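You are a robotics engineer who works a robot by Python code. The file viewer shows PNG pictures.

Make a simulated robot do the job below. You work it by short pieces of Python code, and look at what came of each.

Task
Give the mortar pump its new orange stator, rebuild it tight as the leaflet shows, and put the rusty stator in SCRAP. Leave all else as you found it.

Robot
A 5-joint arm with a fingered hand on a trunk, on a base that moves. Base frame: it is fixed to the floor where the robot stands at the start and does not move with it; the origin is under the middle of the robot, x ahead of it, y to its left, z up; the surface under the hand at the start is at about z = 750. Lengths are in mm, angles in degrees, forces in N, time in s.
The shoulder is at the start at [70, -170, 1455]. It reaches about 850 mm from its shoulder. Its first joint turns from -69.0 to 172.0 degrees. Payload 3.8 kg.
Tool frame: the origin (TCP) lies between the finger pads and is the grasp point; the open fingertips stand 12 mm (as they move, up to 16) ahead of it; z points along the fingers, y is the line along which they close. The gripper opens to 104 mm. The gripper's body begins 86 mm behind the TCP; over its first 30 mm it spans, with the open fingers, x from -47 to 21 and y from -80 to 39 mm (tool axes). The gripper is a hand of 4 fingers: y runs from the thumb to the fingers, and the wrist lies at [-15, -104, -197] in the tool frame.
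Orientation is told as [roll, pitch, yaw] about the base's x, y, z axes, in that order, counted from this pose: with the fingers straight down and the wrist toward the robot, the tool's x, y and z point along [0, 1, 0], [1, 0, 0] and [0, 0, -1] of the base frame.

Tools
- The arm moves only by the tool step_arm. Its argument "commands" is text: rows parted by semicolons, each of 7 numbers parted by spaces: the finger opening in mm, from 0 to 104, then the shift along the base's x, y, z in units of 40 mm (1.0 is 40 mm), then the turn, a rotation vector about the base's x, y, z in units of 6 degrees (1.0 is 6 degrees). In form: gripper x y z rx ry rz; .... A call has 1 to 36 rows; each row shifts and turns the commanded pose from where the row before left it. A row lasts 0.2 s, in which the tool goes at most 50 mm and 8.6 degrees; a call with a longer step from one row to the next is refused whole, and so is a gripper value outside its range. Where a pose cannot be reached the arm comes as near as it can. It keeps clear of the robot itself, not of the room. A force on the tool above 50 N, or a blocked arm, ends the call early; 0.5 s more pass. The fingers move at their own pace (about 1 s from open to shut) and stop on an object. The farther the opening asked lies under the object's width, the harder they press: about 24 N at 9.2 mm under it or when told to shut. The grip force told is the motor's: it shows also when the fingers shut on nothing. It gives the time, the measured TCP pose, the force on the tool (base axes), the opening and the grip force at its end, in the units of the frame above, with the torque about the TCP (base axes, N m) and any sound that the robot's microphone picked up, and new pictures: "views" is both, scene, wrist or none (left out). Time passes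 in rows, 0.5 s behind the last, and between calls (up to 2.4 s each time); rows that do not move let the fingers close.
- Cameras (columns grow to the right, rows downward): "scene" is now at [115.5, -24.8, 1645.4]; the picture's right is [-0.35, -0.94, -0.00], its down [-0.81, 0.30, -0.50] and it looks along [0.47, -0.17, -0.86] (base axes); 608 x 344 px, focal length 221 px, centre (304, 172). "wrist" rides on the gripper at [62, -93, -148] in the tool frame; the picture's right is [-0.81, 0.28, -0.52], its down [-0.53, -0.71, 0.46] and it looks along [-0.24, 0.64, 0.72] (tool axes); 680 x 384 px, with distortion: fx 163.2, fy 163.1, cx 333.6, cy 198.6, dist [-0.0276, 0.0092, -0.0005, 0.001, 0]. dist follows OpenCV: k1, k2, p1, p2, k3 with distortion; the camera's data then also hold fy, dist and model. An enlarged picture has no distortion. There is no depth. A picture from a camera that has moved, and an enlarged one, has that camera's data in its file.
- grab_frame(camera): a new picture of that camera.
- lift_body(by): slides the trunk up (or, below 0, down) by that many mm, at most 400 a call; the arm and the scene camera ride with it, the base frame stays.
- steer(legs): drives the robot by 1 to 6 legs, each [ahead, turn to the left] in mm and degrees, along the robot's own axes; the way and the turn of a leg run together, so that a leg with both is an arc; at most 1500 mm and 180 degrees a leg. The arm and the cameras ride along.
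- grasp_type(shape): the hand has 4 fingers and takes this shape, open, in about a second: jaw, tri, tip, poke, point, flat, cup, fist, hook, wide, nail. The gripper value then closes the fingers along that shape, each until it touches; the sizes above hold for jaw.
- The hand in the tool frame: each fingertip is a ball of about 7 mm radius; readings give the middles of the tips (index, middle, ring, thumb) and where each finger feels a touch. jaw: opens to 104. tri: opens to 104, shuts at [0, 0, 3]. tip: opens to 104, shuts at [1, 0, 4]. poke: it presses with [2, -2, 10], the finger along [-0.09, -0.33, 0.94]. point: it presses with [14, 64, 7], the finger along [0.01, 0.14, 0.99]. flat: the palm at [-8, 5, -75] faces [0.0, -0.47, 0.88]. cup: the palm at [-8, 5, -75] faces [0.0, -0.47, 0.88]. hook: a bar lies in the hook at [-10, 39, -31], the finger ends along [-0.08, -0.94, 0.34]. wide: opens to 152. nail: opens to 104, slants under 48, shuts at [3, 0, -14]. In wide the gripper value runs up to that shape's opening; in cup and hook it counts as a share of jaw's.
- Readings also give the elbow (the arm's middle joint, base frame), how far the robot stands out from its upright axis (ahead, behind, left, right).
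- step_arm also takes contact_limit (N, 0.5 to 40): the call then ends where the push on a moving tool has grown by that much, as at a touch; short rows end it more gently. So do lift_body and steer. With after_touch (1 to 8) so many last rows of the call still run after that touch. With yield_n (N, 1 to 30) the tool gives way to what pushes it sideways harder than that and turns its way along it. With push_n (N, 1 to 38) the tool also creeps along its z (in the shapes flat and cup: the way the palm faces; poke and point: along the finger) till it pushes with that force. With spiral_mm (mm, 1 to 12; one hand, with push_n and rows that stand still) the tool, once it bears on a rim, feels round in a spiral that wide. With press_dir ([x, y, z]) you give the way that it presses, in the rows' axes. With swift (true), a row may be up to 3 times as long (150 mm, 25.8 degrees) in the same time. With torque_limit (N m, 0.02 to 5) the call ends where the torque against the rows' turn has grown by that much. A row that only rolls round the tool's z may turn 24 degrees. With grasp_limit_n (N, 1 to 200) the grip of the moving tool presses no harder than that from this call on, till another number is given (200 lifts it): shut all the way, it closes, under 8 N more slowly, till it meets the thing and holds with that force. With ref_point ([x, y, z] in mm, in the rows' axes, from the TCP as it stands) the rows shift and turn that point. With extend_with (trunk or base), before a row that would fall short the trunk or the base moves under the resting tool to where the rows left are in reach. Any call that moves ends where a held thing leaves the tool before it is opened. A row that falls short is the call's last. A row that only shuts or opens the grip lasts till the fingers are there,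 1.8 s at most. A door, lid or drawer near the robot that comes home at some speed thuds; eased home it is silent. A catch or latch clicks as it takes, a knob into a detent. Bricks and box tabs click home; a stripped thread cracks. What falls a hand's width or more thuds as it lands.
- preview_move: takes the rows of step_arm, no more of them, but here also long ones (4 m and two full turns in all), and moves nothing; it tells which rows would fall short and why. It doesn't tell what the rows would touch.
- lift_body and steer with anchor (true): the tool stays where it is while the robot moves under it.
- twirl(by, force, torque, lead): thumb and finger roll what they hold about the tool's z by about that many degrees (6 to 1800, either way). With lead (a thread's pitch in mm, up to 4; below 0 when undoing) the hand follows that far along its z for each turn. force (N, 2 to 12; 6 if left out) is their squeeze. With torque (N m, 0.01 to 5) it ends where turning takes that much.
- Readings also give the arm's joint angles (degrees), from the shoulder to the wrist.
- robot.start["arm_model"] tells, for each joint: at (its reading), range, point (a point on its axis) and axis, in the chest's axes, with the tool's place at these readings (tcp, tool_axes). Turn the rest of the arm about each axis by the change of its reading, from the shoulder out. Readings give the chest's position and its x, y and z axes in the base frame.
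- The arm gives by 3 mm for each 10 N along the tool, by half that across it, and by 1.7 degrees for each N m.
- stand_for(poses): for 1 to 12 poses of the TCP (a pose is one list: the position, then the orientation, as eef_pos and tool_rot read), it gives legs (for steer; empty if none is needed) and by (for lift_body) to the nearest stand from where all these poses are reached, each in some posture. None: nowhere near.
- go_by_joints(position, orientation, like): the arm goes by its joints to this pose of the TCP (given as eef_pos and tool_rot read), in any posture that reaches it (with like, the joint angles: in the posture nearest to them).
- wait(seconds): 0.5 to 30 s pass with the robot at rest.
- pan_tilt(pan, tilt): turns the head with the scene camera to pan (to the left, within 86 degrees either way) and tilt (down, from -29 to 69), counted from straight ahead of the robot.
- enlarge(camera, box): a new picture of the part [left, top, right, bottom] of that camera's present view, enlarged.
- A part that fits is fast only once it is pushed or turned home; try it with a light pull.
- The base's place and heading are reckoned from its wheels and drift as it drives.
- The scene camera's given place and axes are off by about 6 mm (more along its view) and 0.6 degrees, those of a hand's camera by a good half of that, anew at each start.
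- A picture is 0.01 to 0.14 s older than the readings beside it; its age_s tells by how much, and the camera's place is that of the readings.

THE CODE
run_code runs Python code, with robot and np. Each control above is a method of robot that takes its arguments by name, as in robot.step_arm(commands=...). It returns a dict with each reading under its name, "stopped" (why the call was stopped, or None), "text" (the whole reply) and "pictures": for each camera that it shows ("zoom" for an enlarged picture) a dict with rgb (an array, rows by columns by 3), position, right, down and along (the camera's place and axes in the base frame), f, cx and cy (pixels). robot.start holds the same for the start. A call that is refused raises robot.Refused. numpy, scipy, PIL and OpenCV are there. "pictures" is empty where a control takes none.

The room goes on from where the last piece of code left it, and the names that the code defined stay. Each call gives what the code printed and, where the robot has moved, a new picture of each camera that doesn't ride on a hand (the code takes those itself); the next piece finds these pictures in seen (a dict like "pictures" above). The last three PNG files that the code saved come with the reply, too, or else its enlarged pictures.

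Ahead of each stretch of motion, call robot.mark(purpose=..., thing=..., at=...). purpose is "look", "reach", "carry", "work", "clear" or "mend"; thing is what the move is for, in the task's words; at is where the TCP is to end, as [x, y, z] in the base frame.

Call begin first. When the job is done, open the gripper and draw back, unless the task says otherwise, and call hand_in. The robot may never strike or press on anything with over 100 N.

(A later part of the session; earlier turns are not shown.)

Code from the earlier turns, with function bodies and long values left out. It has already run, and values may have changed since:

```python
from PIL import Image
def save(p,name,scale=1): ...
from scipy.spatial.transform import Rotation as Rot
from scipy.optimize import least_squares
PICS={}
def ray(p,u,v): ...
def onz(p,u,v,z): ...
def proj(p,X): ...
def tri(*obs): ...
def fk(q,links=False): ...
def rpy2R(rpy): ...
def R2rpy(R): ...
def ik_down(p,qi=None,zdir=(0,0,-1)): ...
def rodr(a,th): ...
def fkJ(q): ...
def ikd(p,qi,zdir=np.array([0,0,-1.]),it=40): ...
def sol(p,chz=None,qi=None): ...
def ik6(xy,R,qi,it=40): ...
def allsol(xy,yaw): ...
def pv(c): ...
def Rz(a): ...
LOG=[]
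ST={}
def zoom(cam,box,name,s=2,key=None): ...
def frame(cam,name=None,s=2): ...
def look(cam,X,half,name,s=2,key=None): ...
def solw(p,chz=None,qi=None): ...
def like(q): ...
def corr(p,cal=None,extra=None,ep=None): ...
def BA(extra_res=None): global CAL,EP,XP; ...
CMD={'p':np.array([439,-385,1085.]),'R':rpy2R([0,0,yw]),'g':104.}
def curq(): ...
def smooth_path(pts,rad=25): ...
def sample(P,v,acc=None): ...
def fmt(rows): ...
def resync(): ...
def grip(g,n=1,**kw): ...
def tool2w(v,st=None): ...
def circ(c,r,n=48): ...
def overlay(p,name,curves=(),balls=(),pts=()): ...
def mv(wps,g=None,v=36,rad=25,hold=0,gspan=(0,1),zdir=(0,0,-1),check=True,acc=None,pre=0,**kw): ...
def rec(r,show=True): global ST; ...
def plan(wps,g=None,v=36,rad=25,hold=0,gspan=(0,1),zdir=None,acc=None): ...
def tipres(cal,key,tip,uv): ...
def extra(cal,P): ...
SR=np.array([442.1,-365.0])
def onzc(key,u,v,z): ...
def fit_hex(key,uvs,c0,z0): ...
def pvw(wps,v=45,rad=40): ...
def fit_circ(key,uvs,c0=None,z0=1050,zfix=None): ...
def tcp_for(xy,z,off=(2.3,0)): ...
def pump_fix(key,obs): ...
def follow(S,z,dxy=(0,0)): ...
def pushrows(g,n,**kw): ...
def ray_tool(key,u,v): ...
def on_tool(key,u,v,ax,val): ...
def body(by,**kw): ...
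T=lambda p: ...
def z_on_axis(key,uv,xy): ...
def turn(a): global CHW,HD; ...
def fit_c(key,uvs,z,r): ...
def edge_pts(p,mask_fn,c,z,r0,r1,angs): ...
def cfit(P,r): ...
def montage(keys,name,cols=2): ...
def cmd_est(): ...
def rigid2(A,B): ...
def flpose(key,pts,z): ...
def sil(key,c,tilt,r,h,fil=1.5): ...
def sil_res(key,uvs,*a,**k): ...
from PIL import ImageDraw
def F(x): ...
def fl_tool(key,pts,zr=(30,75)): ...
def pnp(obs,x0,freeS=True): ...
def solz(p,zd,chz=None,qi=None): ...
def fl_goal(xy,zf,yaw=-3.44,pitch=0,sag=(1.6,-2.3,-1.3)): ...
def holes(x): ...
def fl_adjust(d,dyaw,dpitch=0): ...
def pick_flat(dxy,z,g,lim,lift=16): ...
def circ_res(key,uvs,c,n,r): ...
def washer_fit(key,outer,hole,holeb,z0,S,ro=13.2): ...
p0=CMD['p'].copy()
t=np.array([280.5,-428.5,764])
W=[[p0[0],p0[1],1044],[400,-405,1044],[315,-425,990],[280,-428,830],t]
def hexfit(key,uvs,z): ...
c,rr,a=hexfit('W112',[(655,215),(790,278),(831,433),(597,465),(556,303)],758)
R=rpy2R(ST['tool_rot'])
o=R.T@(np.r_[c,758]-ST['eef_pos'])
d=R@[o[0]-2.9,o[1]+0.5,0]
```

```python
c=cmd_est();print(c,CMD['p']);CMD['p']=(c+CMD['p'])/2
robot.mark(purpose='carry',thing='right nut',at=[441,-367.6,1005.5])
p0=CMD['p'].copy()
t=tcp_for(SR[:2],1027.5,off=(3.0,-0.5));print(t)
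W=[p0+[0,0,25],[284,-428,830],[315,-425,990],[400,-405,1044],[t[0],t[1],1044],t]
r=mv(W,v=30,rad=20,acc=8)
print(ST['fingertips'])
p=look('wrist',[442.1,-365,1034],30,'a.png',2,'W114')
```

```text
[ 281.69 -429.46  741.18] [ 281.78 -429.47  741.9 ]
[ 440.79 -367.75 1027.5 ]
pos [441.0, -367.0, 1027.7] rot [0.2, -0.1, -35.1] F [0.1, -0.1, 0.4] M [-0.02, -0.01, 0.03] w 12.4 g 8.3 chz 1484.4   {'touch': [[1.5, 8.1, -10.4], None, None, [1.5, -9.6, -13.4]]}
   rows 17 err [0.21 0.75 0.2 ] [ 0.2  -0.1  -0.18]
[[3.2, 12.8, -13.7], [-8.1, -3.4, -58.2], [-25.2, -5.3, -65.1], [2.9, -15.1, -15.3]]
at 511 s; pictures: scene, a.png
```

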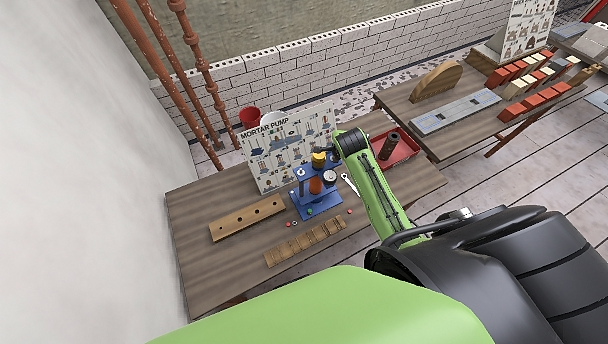

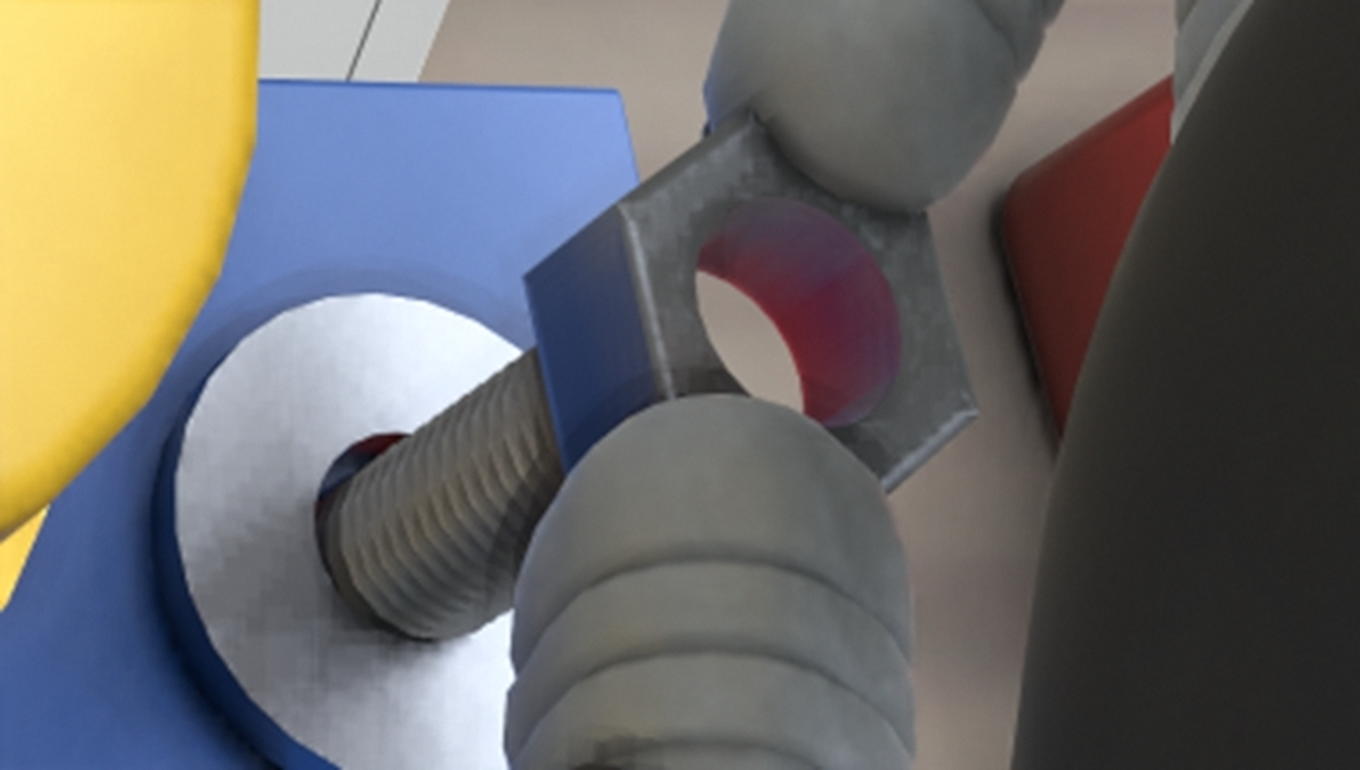

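```python
def nut_fit(key,top,bot,hole,holeb,z0,S,a0):
    def f(x):
        Rn=Rot.from_euler('zyx',[x[5],x[4],x[3]],degrees=True).as_matrix();n=Rn[:,2];q=corr(PICS[key])
        C=np.array([[9.85*np.cos(k*np.pi/3),9.85*np.sin(k*np.pi/3),0] for k in range(6)])
        o=[]
        for uvs,dz in ((top,0),(bot,-8)):
            U=proj(q,(C+[0,0,dz])@Rn.T+x[:3]);sc=np.linalg.norm(x[:3]-q['position'])/(q['f']*q['s'])
            for uv in uvs: d=U-uv;o+=list(d[np.argmin((d**2).sum(1))]*sc)
        return np.r_[o,circ_res(key,hole,x[:3],n,5.4),circ_res(key,holeb,x[:3]-8*n,n,5.4),(x[2]-z0)*0.3]
    s=least_squares(f,[S[0],S[1],z0,0,0,a0]);x=s.x;n=Rot.from_euler('zyx',[x[5],x[4],x[3]],degrees=True).as_matrix()[:,2]
    print('top',x[:3],'normal deg',np.degrees(n[:2]),'ang',x[5].round(1),'res',np.abs(s.fun).max().round(2));return x[:3]-8*n
b=nut_fit('W114',[(619,203),(750,110),(978,413)],[(524,276)],[(696,285),(770,197),(903,335),(840,427),(725,365)],[(700,270),(760,305),(800,385)],ST['eef_pos'][2]+15.5,SR,-5)
d=onzc('W114',619,90,1003.8)-onzc('W110',654,52,1003.8);st=np.array([443.07,-366.76])+d[:2];print(d,st,b,b[:2]-st)
def stud_lines(key,uvs,S):
    q=corr(PICS[key])
    def f(c):
        o=[]
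        for uv in uvs:
            p,d=ray(q,*uv);dd=d[:2]/np.linalg.norm(d[:2]);v=c-p[:2];o.append(abs(v[0]*dd[1]-v[1]*dd[0])-5.0)
        return o
    return f
f=stud_lines('W114',[(410,434),(530,353),(480,628),(510,610)],SR);print(f(st))
print(fit_c('W114',[(330,530),(348,580),(385,622),(430,641),(465,634)],1006.4,5.0))
```

```text
top [ 440.82 -364.83 1043.03] normal deg [ 1.65 -1.53] ang -3.3 res 0.17
[-1.66  1.66  0.  ] [ 441.41 -365.1 ] [ 440.59 -364.61 1035.03] [-0.82  0.48]
[np.float64(-0.004944678097075439), np.float64(-0.12990722847096237), np.float64(-0.024081148110205675), np.float64(-0.014426976295986549)]
(array([ 441.85, -365.69]), 0.12)
at 511 s; pictures: none, as the robot has not moved
```

```python
p0=CMD['p'].copy()
t=p0+[0.8,-0.5,0]
r=mv([[t[0],t[1],1025],[t[0],t[1],1002.5]],v=3.5,acc=3,rad=1,contact_limit=2.5)
print(ST['fingertips'])
p=look('wrist',[442.1,-365,1020],32,'a.png',2,'W115')
```

```text
pos [442.8, -367.5, 1005.4] rot [0.2, 0.0, -34.0] F [1.6, 1.6, 1.5] M [-0.02, -0.04, -0.01] w 12.8 g 8.0 chz 1484.4 STOP: stopped in row 8: the force on the tool changed by as much as was asked; the commanded pose now lies on the row's line, as far along as the tool got {'touch': [[0.2, 7.9, -10.9], None, None, [2.9, -9.2, -14.2]]}
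[[3.2, 12.8, -13.7], [-8.1, -3.4, -58.2], [-25.2, -5.3, -65.1], [2.9, -15.1, -15.3]]
at 514 s; pictures: scene, a.png
```

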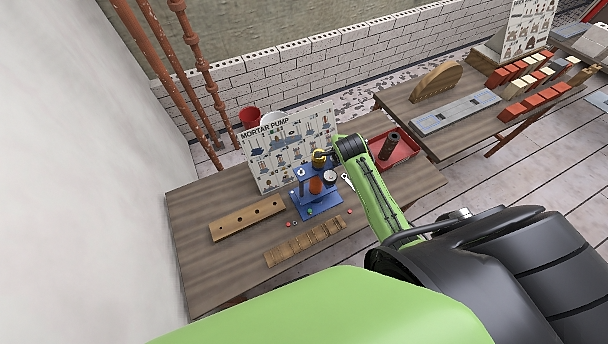

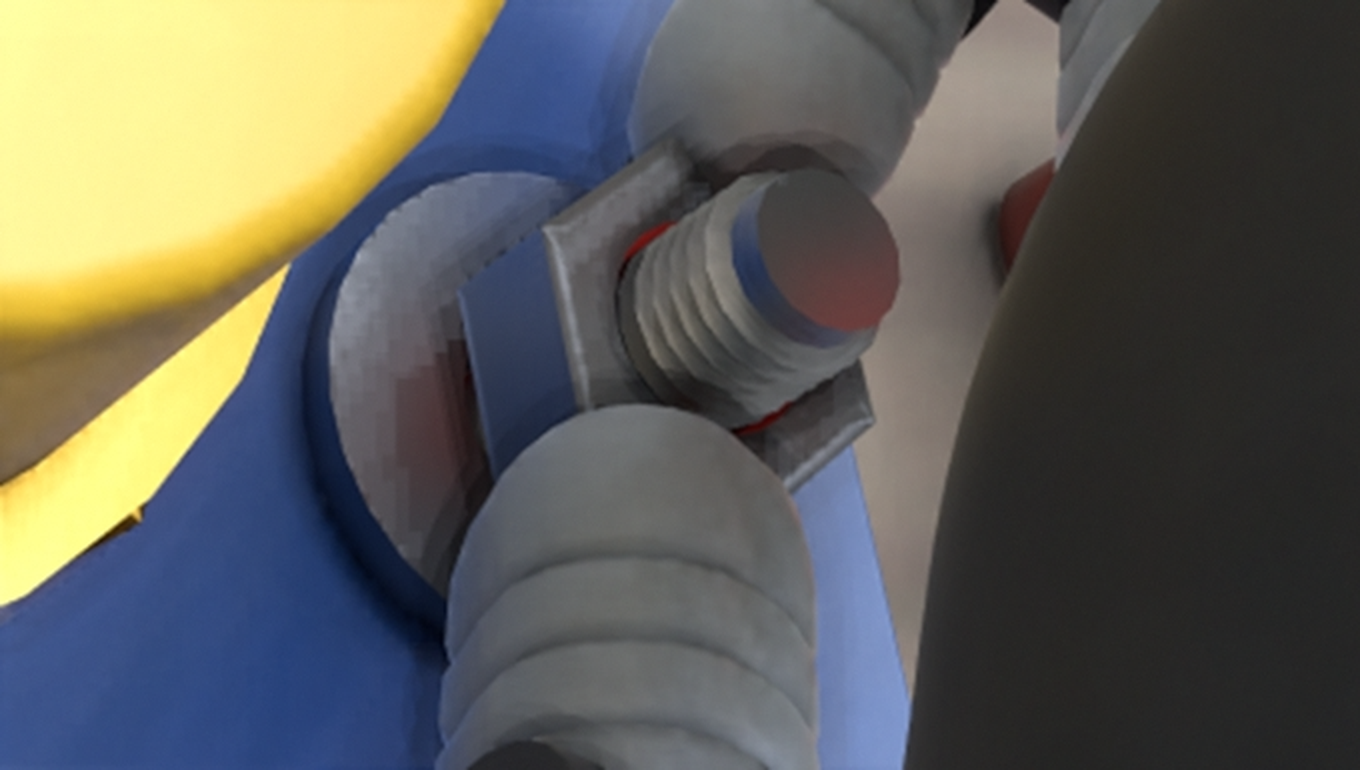

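```python
robot.mark(purpose='work',thing='right nut',at=[441.5,-367.6,1000.5])
def nutstate(key,uvs,S,z0):
    return fit_hex(key,uvs,np.array(S[:2]),z0)
r=rec(robot.twirl(by=200,force=7));print(r['text'].split('\n')[0][:300]); print([ (k,v) for k,v in r.items() if 'roll' in k])
p=look('wrist',[442.1,-365,1020],32,'a.png',2,'W116')
```

```text
pos [442.7, -367.6, 1005.0] rot [0.2, 0.1, -34.0] F [0.1, -0.2, -0.2] M [-0.02, 0.03, 0.0] w 19.7 g 0.1 chz 1484.4   {'fingers rolled': 203.0, 'strokes': 6}
time_s: 526.4
[('fingers rolled', 203.0)]
at 526 s; pictures: scene, a.png
```

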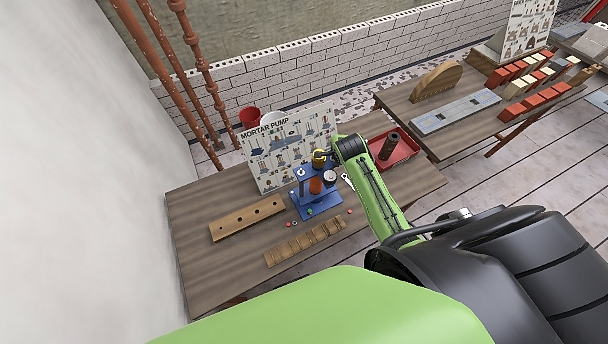

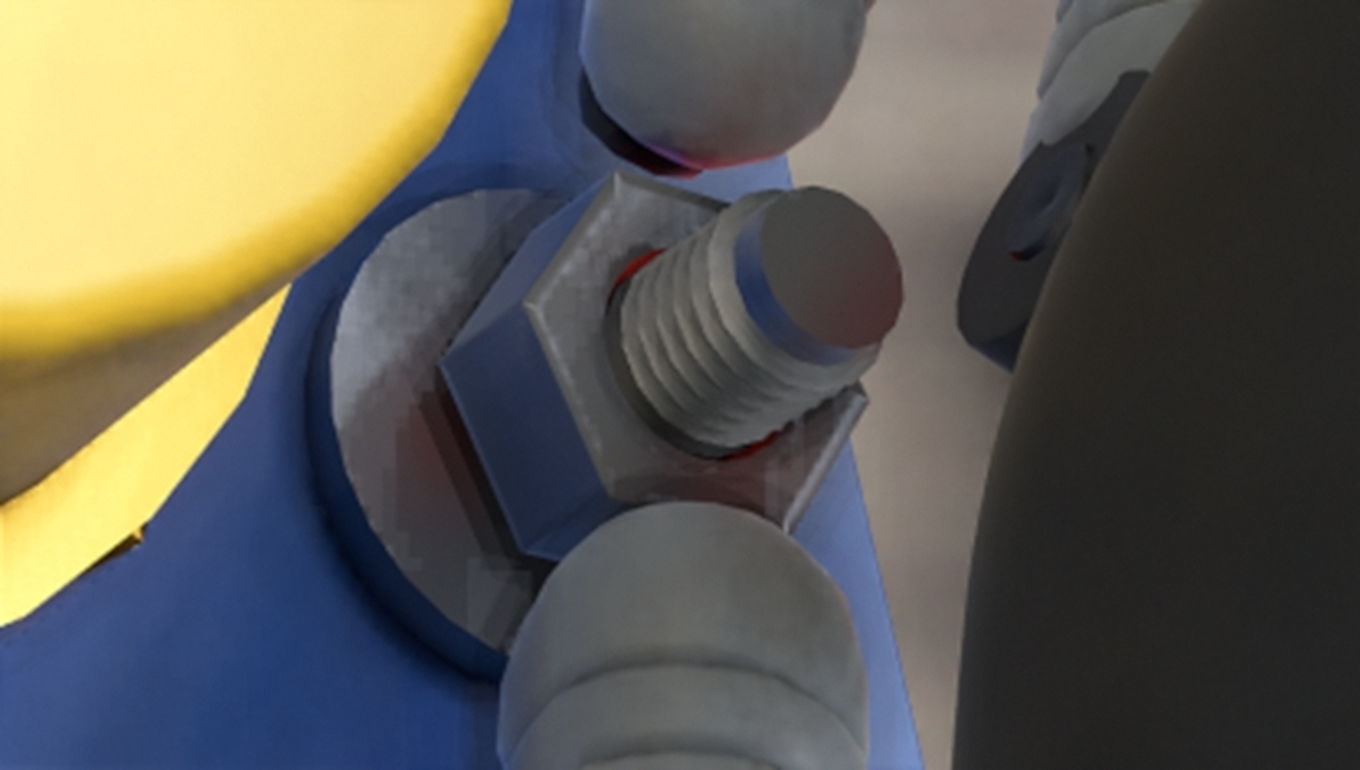

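```python
def nutz(key,stud_uv,corners,z0=1018):
    c=onzc(key,*stud_uv,1030.5)[:2];a=fit_hex(key,corners,c,z0);print(key,'stud',c,'angle %.1f r %.2f top z %.2f res %.2f'%a);return a
nutz('W115',(828,249),[(545,228),(672,133),(875,420)])
nutz('W116',(832,266),[(525,304),(614,171),(869,399),(611,497),(786,532)])
print(CMD['p'],cmd_est())
```

```text
W115 stud [ 443.13 -365.87] angle 57.4 r 9.82 top z 1020.71 res 0.11
W116 stud [ 443.11 -366.05] angle 13.7 r 9.74 top z 1019.26 res 0.18
[ 441.59 -368.25 1005.4 ] [ 441.5  -367.97 1005.  ]
at 526 s; pictures: scene
```

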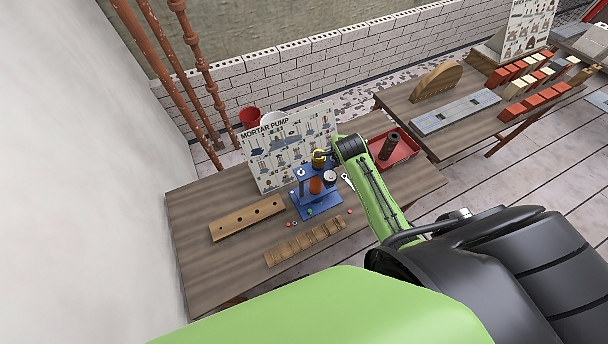

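```python
CMD['g']=21.5
r=mv([CMD['p']+[-0.5,-0.7,-4.3]],v=4,acc=4,check=False)
r=rec(robot.twirl(by=720,force=7))
p=look('wrist',[442.1,-365,1018],32,'a.png',2,'W117')
```

```text
pos [441.5, -370.2, 999.4] rot [0.2, 0.1, -34.0] F [0.5, 0.8, 0.5] M [0.02, 0.05, 0.0] w 21.7 g 0.1 chz 1484.4   
   rows 2 err [ 0.41 -1.25 -1.7 ] [ 0.2   0.1  -0.28]
pos [441.2, -370.0, 999.4] rot [0.2, 0.1, -34.0] F [-0.7, 0.1, -0.8] M [0.03, 0.01, 0.02] w 21.4 g 0.0 chz 1484.4   {'mean force': [-0.58, 0.37, 0.04], 'fingers rolled': 457.0, 'strokes': 12}
at 554 s; pictures: scene, a.png
```

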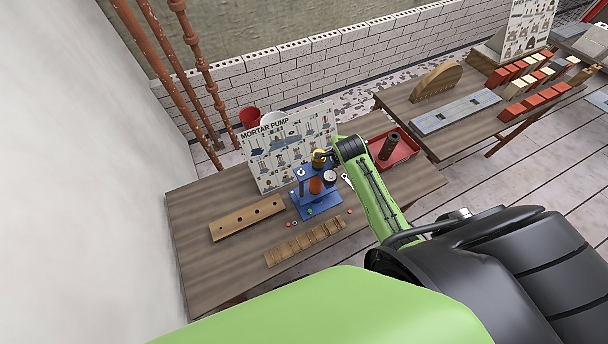

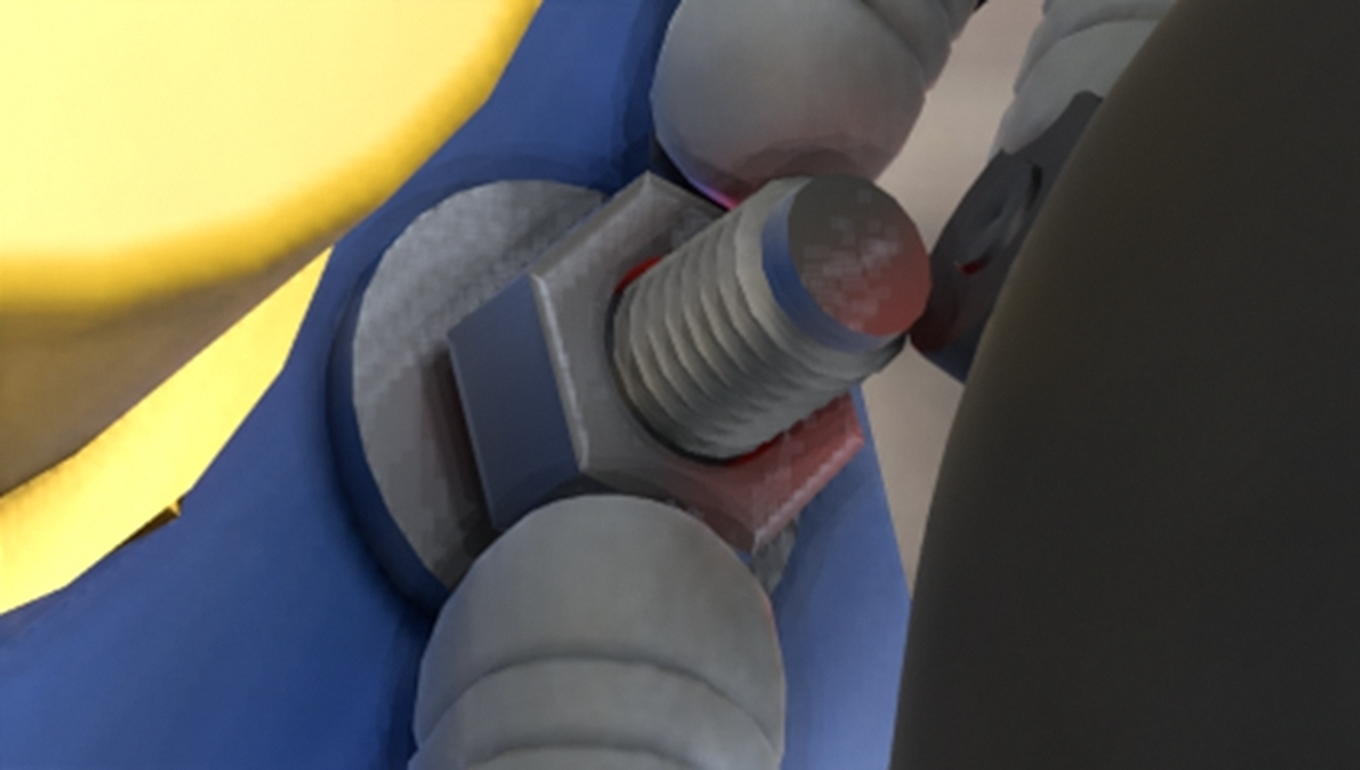

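```python
a=nutz('W117',(861,255),[(529,274),(648,171),(864,442),(581,470),(753,552)])
R=rpy2R(ST['tool_rot']);print(R.T@(onzc('W117',861,255,1030.5)-ST['eef_pos']),ST['fingertips'])
```

```text
W117 stud [ 442.27 -366.32] angle 1.4 r 9.76 top z 1017.00 res 0.10
[  3.76  -1.22 -31.08] [[2.3, 18.9, -12.6], [-8.2, -2.8, -46.4], [-24.5, -5.9, -54.9], [3.4, -17.9, -15.1]]
at 554 s; pictures: none, as the robot has not moved
```

```python
CMD['g']=21.5
r=mv([CMD['p']+[0.3,0.9,0.8]],v=4,acc=4,check=False)
r=rec(robot.twirl(by=720,force=9))
p=look('wrist',[442.1,-365,1016],32,'a.png',2,'W118')
```

```text
pos [441.8, -368.7, 1001.6] rot [0.3, 0.0, -33.9] F [-0.5, -0.2, 0.4] M [-0.01, 0.02, 0.02] w 21.9 g 0.0 chz 1484.4   
   rows 1 err [ 0.41 -0.65 -0.3 ] [ 0.3   0.   -0.31]
pos [442.1, -368.6, 1001.4] rot [0.2, 0.0, -33.7] F [-0.6, 0.9, 0.2] M [0.02, 0.0, 0.01] w 20.8 g 0.0 chz 1484.4 STOP: it turns too hard, or the strokes slip, at about 0.18 N m {'mean force': [0.42, -0.59, 0.02], 'fingers rolled': 408.0, 'strokes': 11}
at 579 s; pictures: scene, a.png
```

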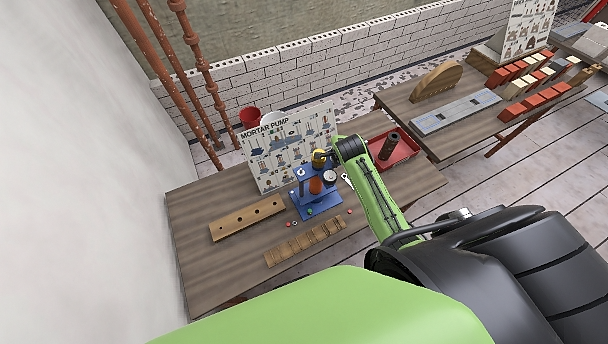

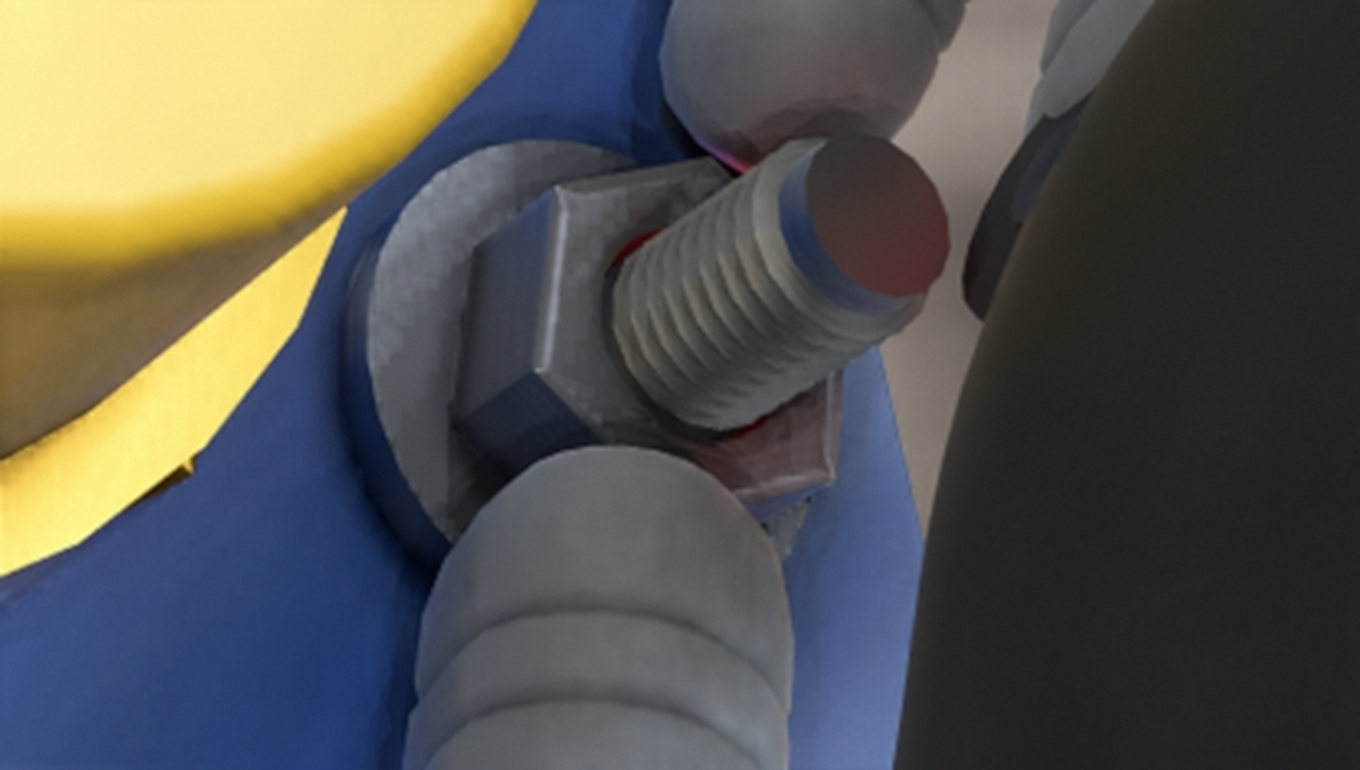

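```python
a=nutz('W118',(877,216),[(556,185),(714,156),(536,372),(835,482)],1015)
for l in LOG:
    if 'fingers rolled' in l: print(l['time_s'],l['eef_pos'],l['fingers rolled'],l.get('strokes'),(l['stopped'] or '')[:90],l.get('heard'))
print([ (k,PICS[k]['tcp'].round(0).tolist()) for k in PICS if k[0]=='W' and k[1:].isdigit() and int(k[1:])<37])
```

```text
W118 stud [ 443.46 -365.96] angle 37.9 r 9.87 top z 1015.33 res 0.11
53.9 [448.8, -238.1, 999.1] 0.0 0 the wrist has no room to roll None
61.2 [449.5, -236.9, 1000.2] -39.0 3  None
64.7 [449.8, -237.0, 1000.2] 0.0 0 the wrist has no room to roll None
89.1 [450.1, -238.5, 1002.3] -433.0 12  None
115.6 [450.1, -238.6, 1002.2] -445.0 12  None
130.5 [450.1, -238.7, 1002.2] -209.0 6 it turns too hard, or the strokes slip, at about 0.12 N m None
138.4 [451.1, -237.9, 1004.6] -55.0 2 it turns too hard, or the strokes slip, at about 0.15 N m None
199.0 [440.6, -368.1, 1000.9] -437.0 12  None
225.9 [441.0, -367.2, 1002.7] -443.0 12  None
247.1 [440.2, -366.8, 1003.8] -250.0 9  None
526.4 [442.7, -367.6, 1005.0] 203.0 6  None
553.5 [441.2, -370.0, 999.4] 457.0 12  None
578.8 [442.1, -368.6, 1001.4] 408.0 11 it turns too hard, or the strokes slip, at about 0.18 N m None
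Traceback (most recent call last):
  File "code174", line 4, in <module>
    print([ (k,PICS[k]['tcp'].round(0).tolist()) for k in PICS if k[0]=='W' and k[1:].isdigit() and int(k[1:])<37])
               ~~~~~~~^^^^^^^
KeyError: 'tcp'
at 579 s; pictures: none, as the robot has not moved
```

```python
CMD['g']=21.5
r=mv([CMD['p']+[0.2,0.2,-1.0]],v=4,acc=4,check=False)
r=rec(robot.twirl(by=120,force=12))
p=look('wrist',[442.1,-365,1016],32,'a.png',2,'W119')
```

```text
pos [442.1, -368.9, 1001.4] rot [0.2, 0.0, -33.7] F [0.8, 0.3, 0.2] M [-0.01, 0.03, 0.01] w 21.0 g 0.2 chz 1484.4   
   rows 1 err [ 0.51 -1.05  0.5 ] [ 0.2   0.   -0.21]
pos [442.6, -365.5, 1000.6] rot [0.2, 0.2, -33.5] F [0.0, -1.0, -0.3] M [0.01, 0.01, 0.01] w 22.1 g 0.1 chz 1484.4 STOP: it turns too hard, or the strokes slip, at about 0.18 N m {'mean force': [-0.91, 0.14, 0.64], 'touch': [None, [-2.6, 0.3, -29.6], None, None], 'fingers rolled': 60.0, 'strokes': 2}
at 586 s; pictures: scene, a.png
```

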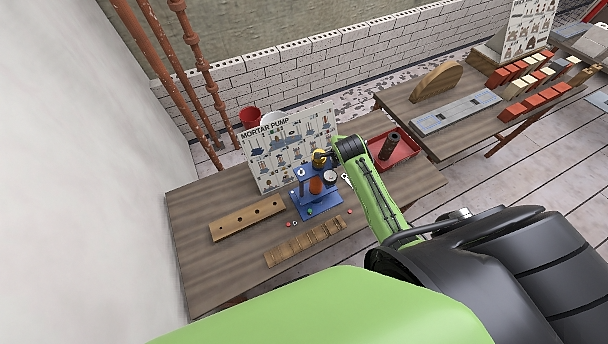

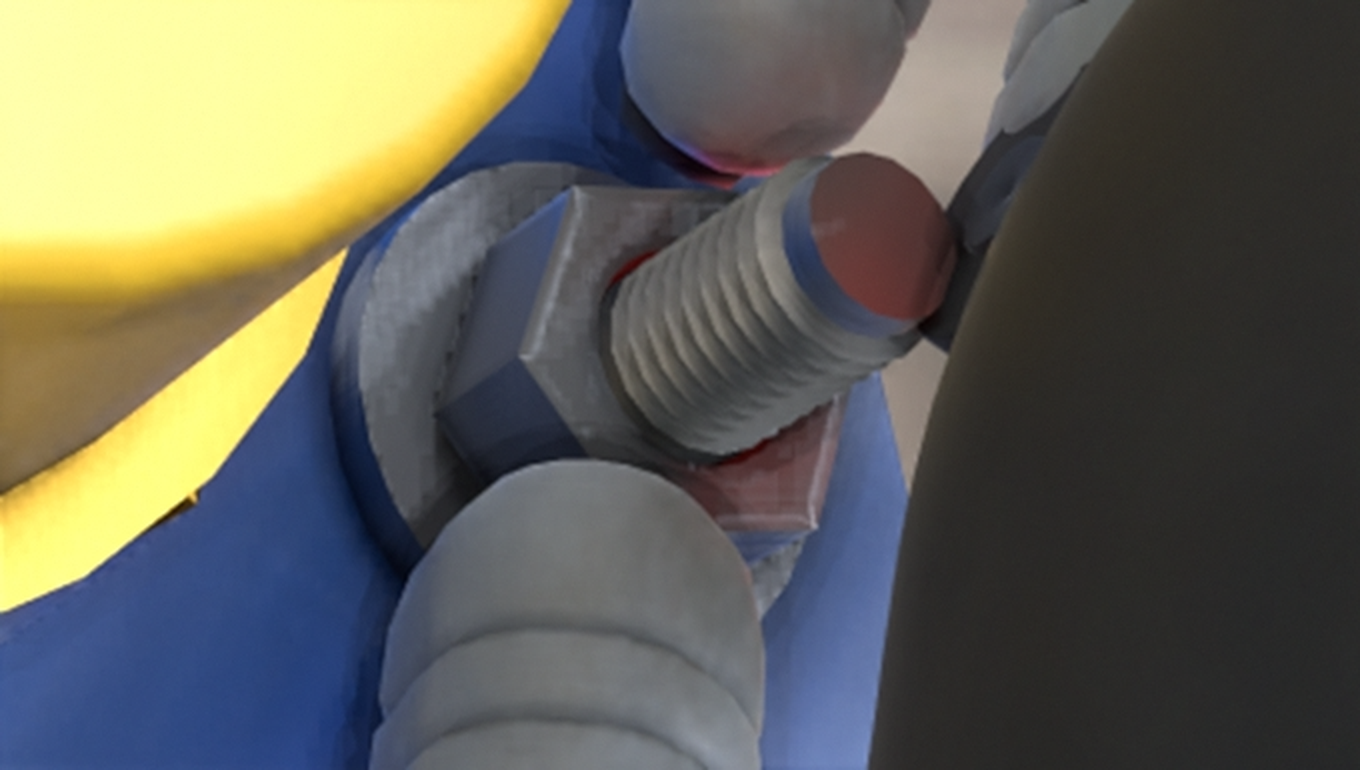

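```python
a=nutz('W119',(882,237),[(573,185),(519,357),(819,528)],1015)
for k in PICS:
    if k[0]=='W' and k[1:].isdigit() and int(k[1:])<37 and 'tcp' in PICS[k]: print(k,PICS[k]['tcp'].round(1).tolist(),round(PICS[k]['f']),PICS[k].get('s'))
for l in LOG:
    if 45<l['time_s']<92 or 170<l['time_s']<200: print(l['time_s'],l['eef_pos'],l['wrist_force'],l['moment'],l['width'],l['grip_force'],l.get('fingers rolled'),(l['stopped'] or '')[:50])
```

```text
W119 stud [ 442.39 -366.08] angle 28.1 r 9.99 top z 1015.17 res 0.04
W1 [303.2, -553.4, 1057.9] 293 2.5
W2 [439.3, -384.3, 1085.9] 416 2.5
W3 [441.3, -364.0, 1057.5] 874 2.5
W4 [441.7, -364.8, 1032.0] 1020 2.5
W5 [441.0, -363.8, 1056.5] 1080 2.5
W6 [304.3, -389.2, 762.9] 1050 2
W7 [450.5, -235.0, 1055.2] 912 2.5
W8 [450.1, -235.6, 1058.1] 1101 2.5
W9 [386.9, -135.3, 761.2] 1039 2
W10 [450.5, -235.6, 1059.9] 914 2.5
W11 [449.3, -237.9, 996.7] 1040 2.5
W12 [448.8, -238.1, 999.1] 1059 2
W13 [449.5, -236.9, 1000.2] 1057 2.5
W14 [450.1, -238.5, 1002.3] 1050 2.5
W15 [450.1, -238.7, 1002.2] 1040 2.5
W16 [451.1, -237.9, 1004.6] 1021 2.5
W17 [450.4, -239.2, 1010.0] 1040 2.5
W18 [449.4, -237.8, 1030.8] 1094 2.5
W19 [379.8, -165.5, 743.1] 828 2
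W20 [379.7, -165.7, 742.8] 1057 2
W21 [449.4, -239.2, 996.7] 1050 2.5
W22 [449.4, -238.4, 997.8] 1051 2.5
W23 [450.3, -239.5, 1033.8] 1094 2.5
W24 [297.9, -162.5, 758.4] 864 2
W25 [298.0, -163.4, 751.3] 1092 2
W26 [440.4, -367.0, 1023.7] 1030 2.5
W27 [440.6, -368.1, 1000.9] 959 2.5
W28 [440.3, -366.7, 1003.7] 942 2
W29 [441.5, -367.6, 1005.5] 945 2
W30 [442.1, -368.0, 1031.9] 1004 2
W31 [280.7, -428.8, 743.7] 723 2
W32 [442.4, -368.6, 997.4] 1042 2
W33 [442.4, -367.7, 997.9] 1040 2
W34 [441.7, -367.6, 1036.4] 1113 2
W35 [294.4, -234.6, 751.2] 1092 2
W36 [448.0, -300.8, 1126.8] 648 2.5
45.8 [449.2, -237.5, 1011.9] [0.1, -0.3, -0.7] [0.0, 0.01, -0.01] 30.2 0.1 None 
48.4 [449.3, -237.9, 996.7] [0.1, -0.2, 1.0] [-0.02, -0.03, -0.01] 30.2 0.1 None stopped in row 10: the force on the tool changed b
49.1 [448.7, -238.0, 998.7] [-0.5, -1.1, 0.2] [0.02, 0.0, 0.02] 30.1 0.0 None 
51.4 [448.8, -238.1, 999.1] [-0.4, 0.6, 0.5] [-0.02, 0.02, -0.02] 17.7 12.1 None 
53.9 [448.8, -238.1, 999.1] [-0.3, 1.0, 0.5] [0.0, -0.03, -0.01] 17.7 11.9 0.0 the wrist has no room to roll
54.3 [449.5, -237.1, 999.5] [-2.0, -0.9, -0.7] [0.0, -0.01, -0.02] 17.4 12.4 None 
61.2 [449.5, -236.9, 1000.2] [0.4, 0.2, 1.3] [-0.01, 0.0, -0.03] 25.1 0.1 -39.0 
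64.7 [449.8, -237.0, 1000.2] [0.2, -2.4, 0.3] [-0.01, -0.04, 0.05] 13.8 6.8 0.0 the wrist has no room to roll
89.1 [450.1, -238.5, 1002.3] [-0.4, 0.6, 0.2] [-0.03, 0.03, -0.01] 20.8 0.0 -433.0 
170.8 [440.4, -367.0, 1023.7] [-0.1, 0.6, -0.1] [-0.02, 0.01, 0.0] 30.6 0.0 None 
172.3 [440.6, -367.7, 1001.1] [0.5, 0.0, -0.2] [-0.02, 0.04, 0.0] 30.6 0.0 None 
199.0 [440.6, -368.1, 1000.9] [0.3, -0.4, 0.0] [0.02, 0.0, -0.04] 19.5 0.1 -437.0 
199.5 [441.2, -366.9, 1002.8] [-0.6, 0.7, 0.3] [-0.02, -0.05, 0.01] 21.6 0.1 None
at 586 s; pictures: none, as the robot has not moved
```

```python
save(PICS['W11'],'a.png',2);PICS['W11']['s']=2
save(PICS['W26'],'b.png',2);PICS['W26']['s']=2
p=look('wrist',[442.1,-365,1018],26,'c.png',2,'W120')
```

```text
at 586 s; pictures: a.png, b.png, c.png
```

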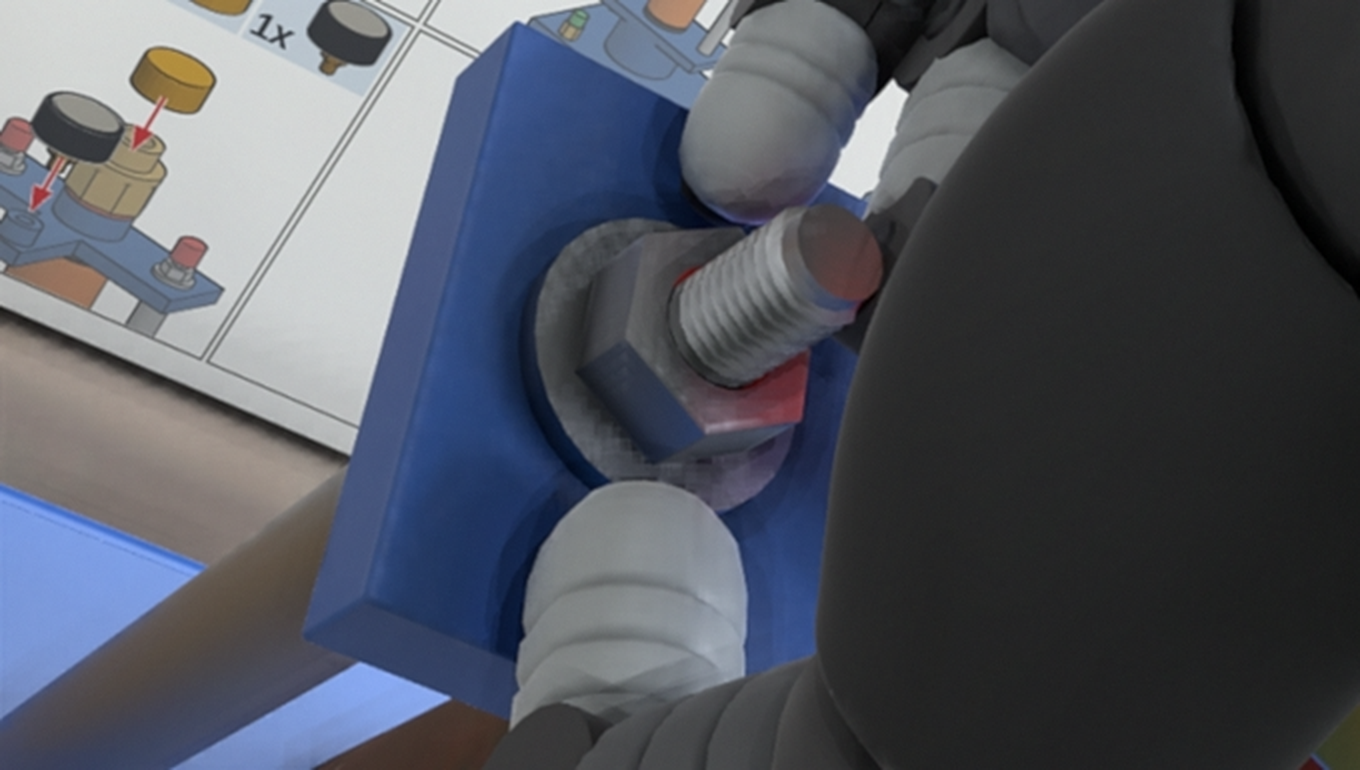

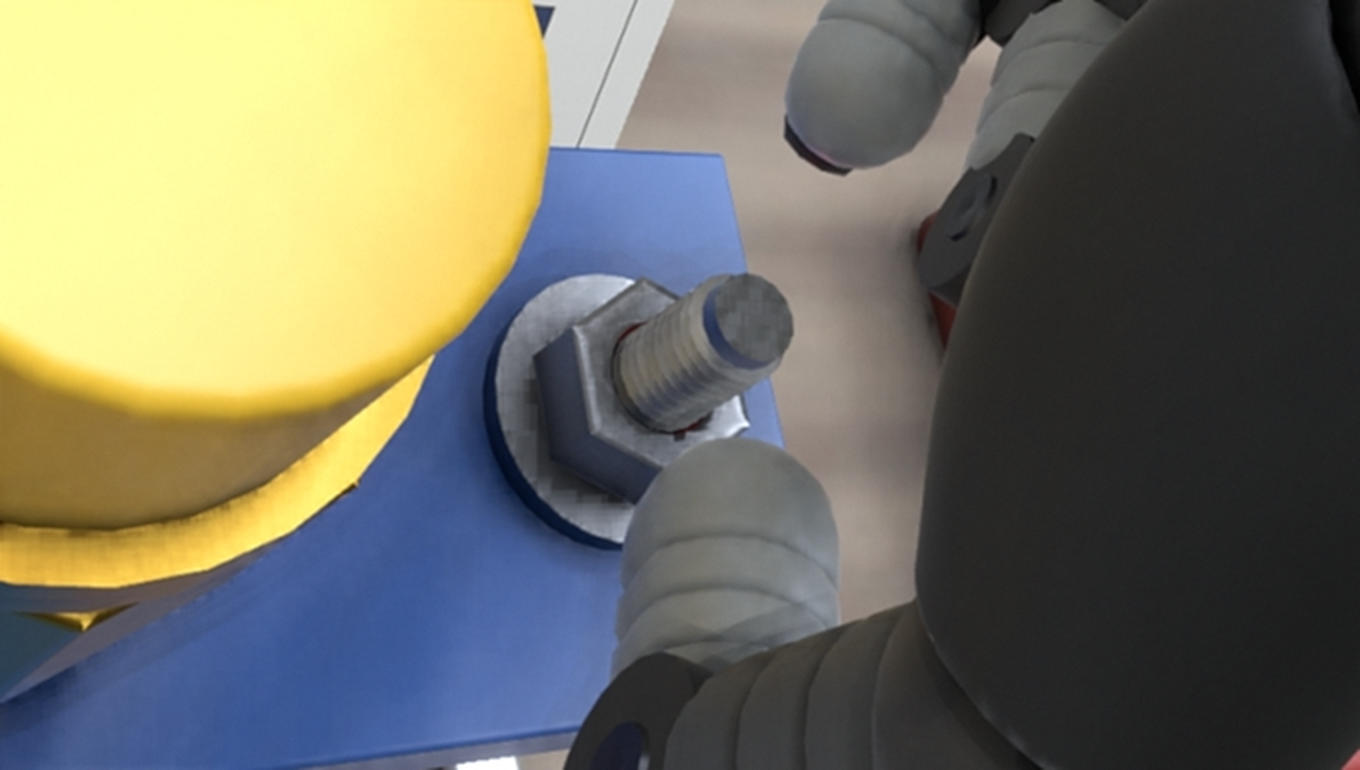

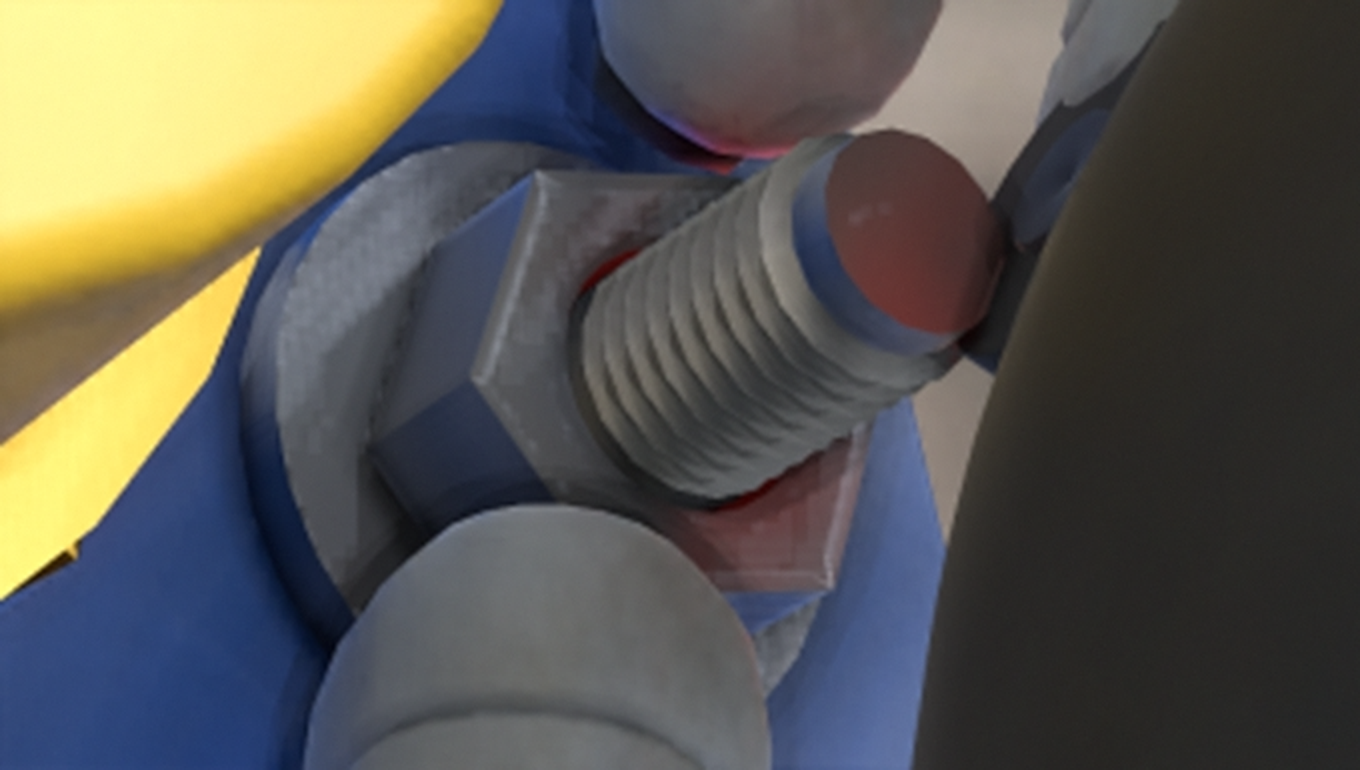

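```python
def nutz2(key,stud,corners):
    cf=fit_circ(key,stud,zfix=1030.5)[0];c=cf[1:];a=fit_hex(key,corners,c,1015);print(key,'stud r %.2f'%cf[0],c,'angle %.1f r %.2f top z %.2f res %.2f'%a);return a
nutz2('W11',[(798,240),(828,205),(883,265),(853,302)],[(645,235),(624,338),(705,434),(802,422)])
nutz2('W26',[(714,310),(746,273),(794,328),(762,365)],[(572,325),(641,279),(590,435),(750,427)])
nutz2('W120',[(825,200),(888,129),(1003,255),(942,333),(860,285),(965,170)],[(536,170),(470,378),(834,589)])
nutz2('W118',[(805,195),(858,136),(950,235),(903,297)],[(556,185),(714,156),(536,372),(835,482)])
nutz2('W117',[(788,232),(842,175),(932,275),(885,335)],[(529,274),(648,171),(864,442),(581,470),(753,552)])
nutz2('W116',[(759,245),(812,186),(904,288),(856,347)],[(525,304),(614,171),(869,399),(611,497),(786,532)])
nutz2('W115',[(755,228),(808,169),(901,270),(853,331)],[(545,228),(672,133),(875,420)])
```

```text
W11 stud r 4.02 [ 450.31 -235.73] angle 56.8 r 10.01 top z 1014.22 res 0.12
W26 stud r 4.13 [ 442.16 -365.34] angle 56.9 r 9.89 top z 1014.28 res 0.23
W120 stud r 3.95 [ 442.5  -366.23] angle 27.8 r 9.98 top z 1014.88 res 0.09
W118 stud r 3.95 [ 443.47 -366.04] angle 37.9 r 9.89 top z 1015.24 res 0.10
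W117 stud r 3.94 [ 442.31 -366.31] angle 1.5 r 9.76 top z 1016.99 res 0.07
W116 stud r 3.99 [ 443.11 -366.06] angle 13.7 r 9.74 top z 1019.24 res 0.18
W115 stud r 4.02 [ 443.12 -365.91] angle 57.5 r 9.83 top z 1020.68 res 0.10
at 586 s; pictures: none, as the robot has not moved
```

```python
from scipy.ndimage import map_coordinates
def rect(key,c,z,half=12,ppm=19,gam=0.7):
    q=dict(corr(PICS[key]));q['s']=1;n=int(2*half*ppm);g=(np.arange(n)+.5)/ppm-half
    yaw=np.radians(PICS[key]['rot'][2]);ex=np.array([np.cos(yaw),np.sin(yaw),0]);ey=np.array([-np.sin(yaw),np.cos(yaw),0])
    A,B=np.meshgrid(g,g);P=np.r_[c,z]-B[...,None]*ex-A[...,None]*ey
    uv=proj(q,P.reshape(-1,3));img=PICS[key]['rgb'].astype(float)
    out=np.stack([map_coordinates(img[...,k],[uv[:,1],uv[:,0]],order=3) for k in range(3)],1).reshape(n,n,3)
    im=Image.fromarray((255*(np.clip(out,0,255)/255)**gam).astype(np.uint8))
    def px(r,a): 
        v=r*np.array([np.cos(np.radians(a)),np.sin(np.radians(a)),0]);return ((half-v@ey)*ppm-.5,(half-v@ex)*ppm-.5)
    return im,px
def panel(key,c,ang,zs):
    ims=[]
    im,px=rect(key,c,1030.5,6,38);d=ImageDraw.Draw(im)
    for a in range(0,360,15): u=px(4.0,a);d.ellipse([u[0]-1,u[1]-1,u[0]+1,u[1]+1],fill=(0,255,0))
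    ims.append(im)
    for z in zs:
        im,px=rect(key,c,z);d=ImageDraw.Draw(im)
        for k in range(6):
            a=np.array(px(9.815,ang+60*k));b=np.array(px(9.815,ang+60*k+60))
            for t in np.linspace(0,1,7)[:-1]: u=a+(b-a)*t;d.ellipse([u[0]-1,u[1]-1,u[0]+1,u[1]+1],fill=(0,255,0))
        for a in range(0,360,15): u=px(5.4,a);d.ellipse([u[0]-1,u[1]-1,u[0]+1,u[1]+1],fill=(255,255,0))
        d.text((5,5),'%s z=%.1f'%(key,z),fill=(255,255,0));ims.append(im)
    return ims
rowsI=[panel('W11',np.array([450.31,-235.73]),56.8,(1014.3,1015.0)),panel('W26',np.array([442.16,-365.34]),56.9,(1014.3,1015.0)),panel('W120',np.array([442.5,-366.23]),27.8,(1014.3,1015.0))]
M=Image.new('RGB',(456*3,456*3))
for i,rw in enumerate(rowsI):
    for j,im in enumerate(rw): M.paste(im,(456*j,456*i))
M.save('a.png')
```

```text
at 586 s; pictures: a.png
```

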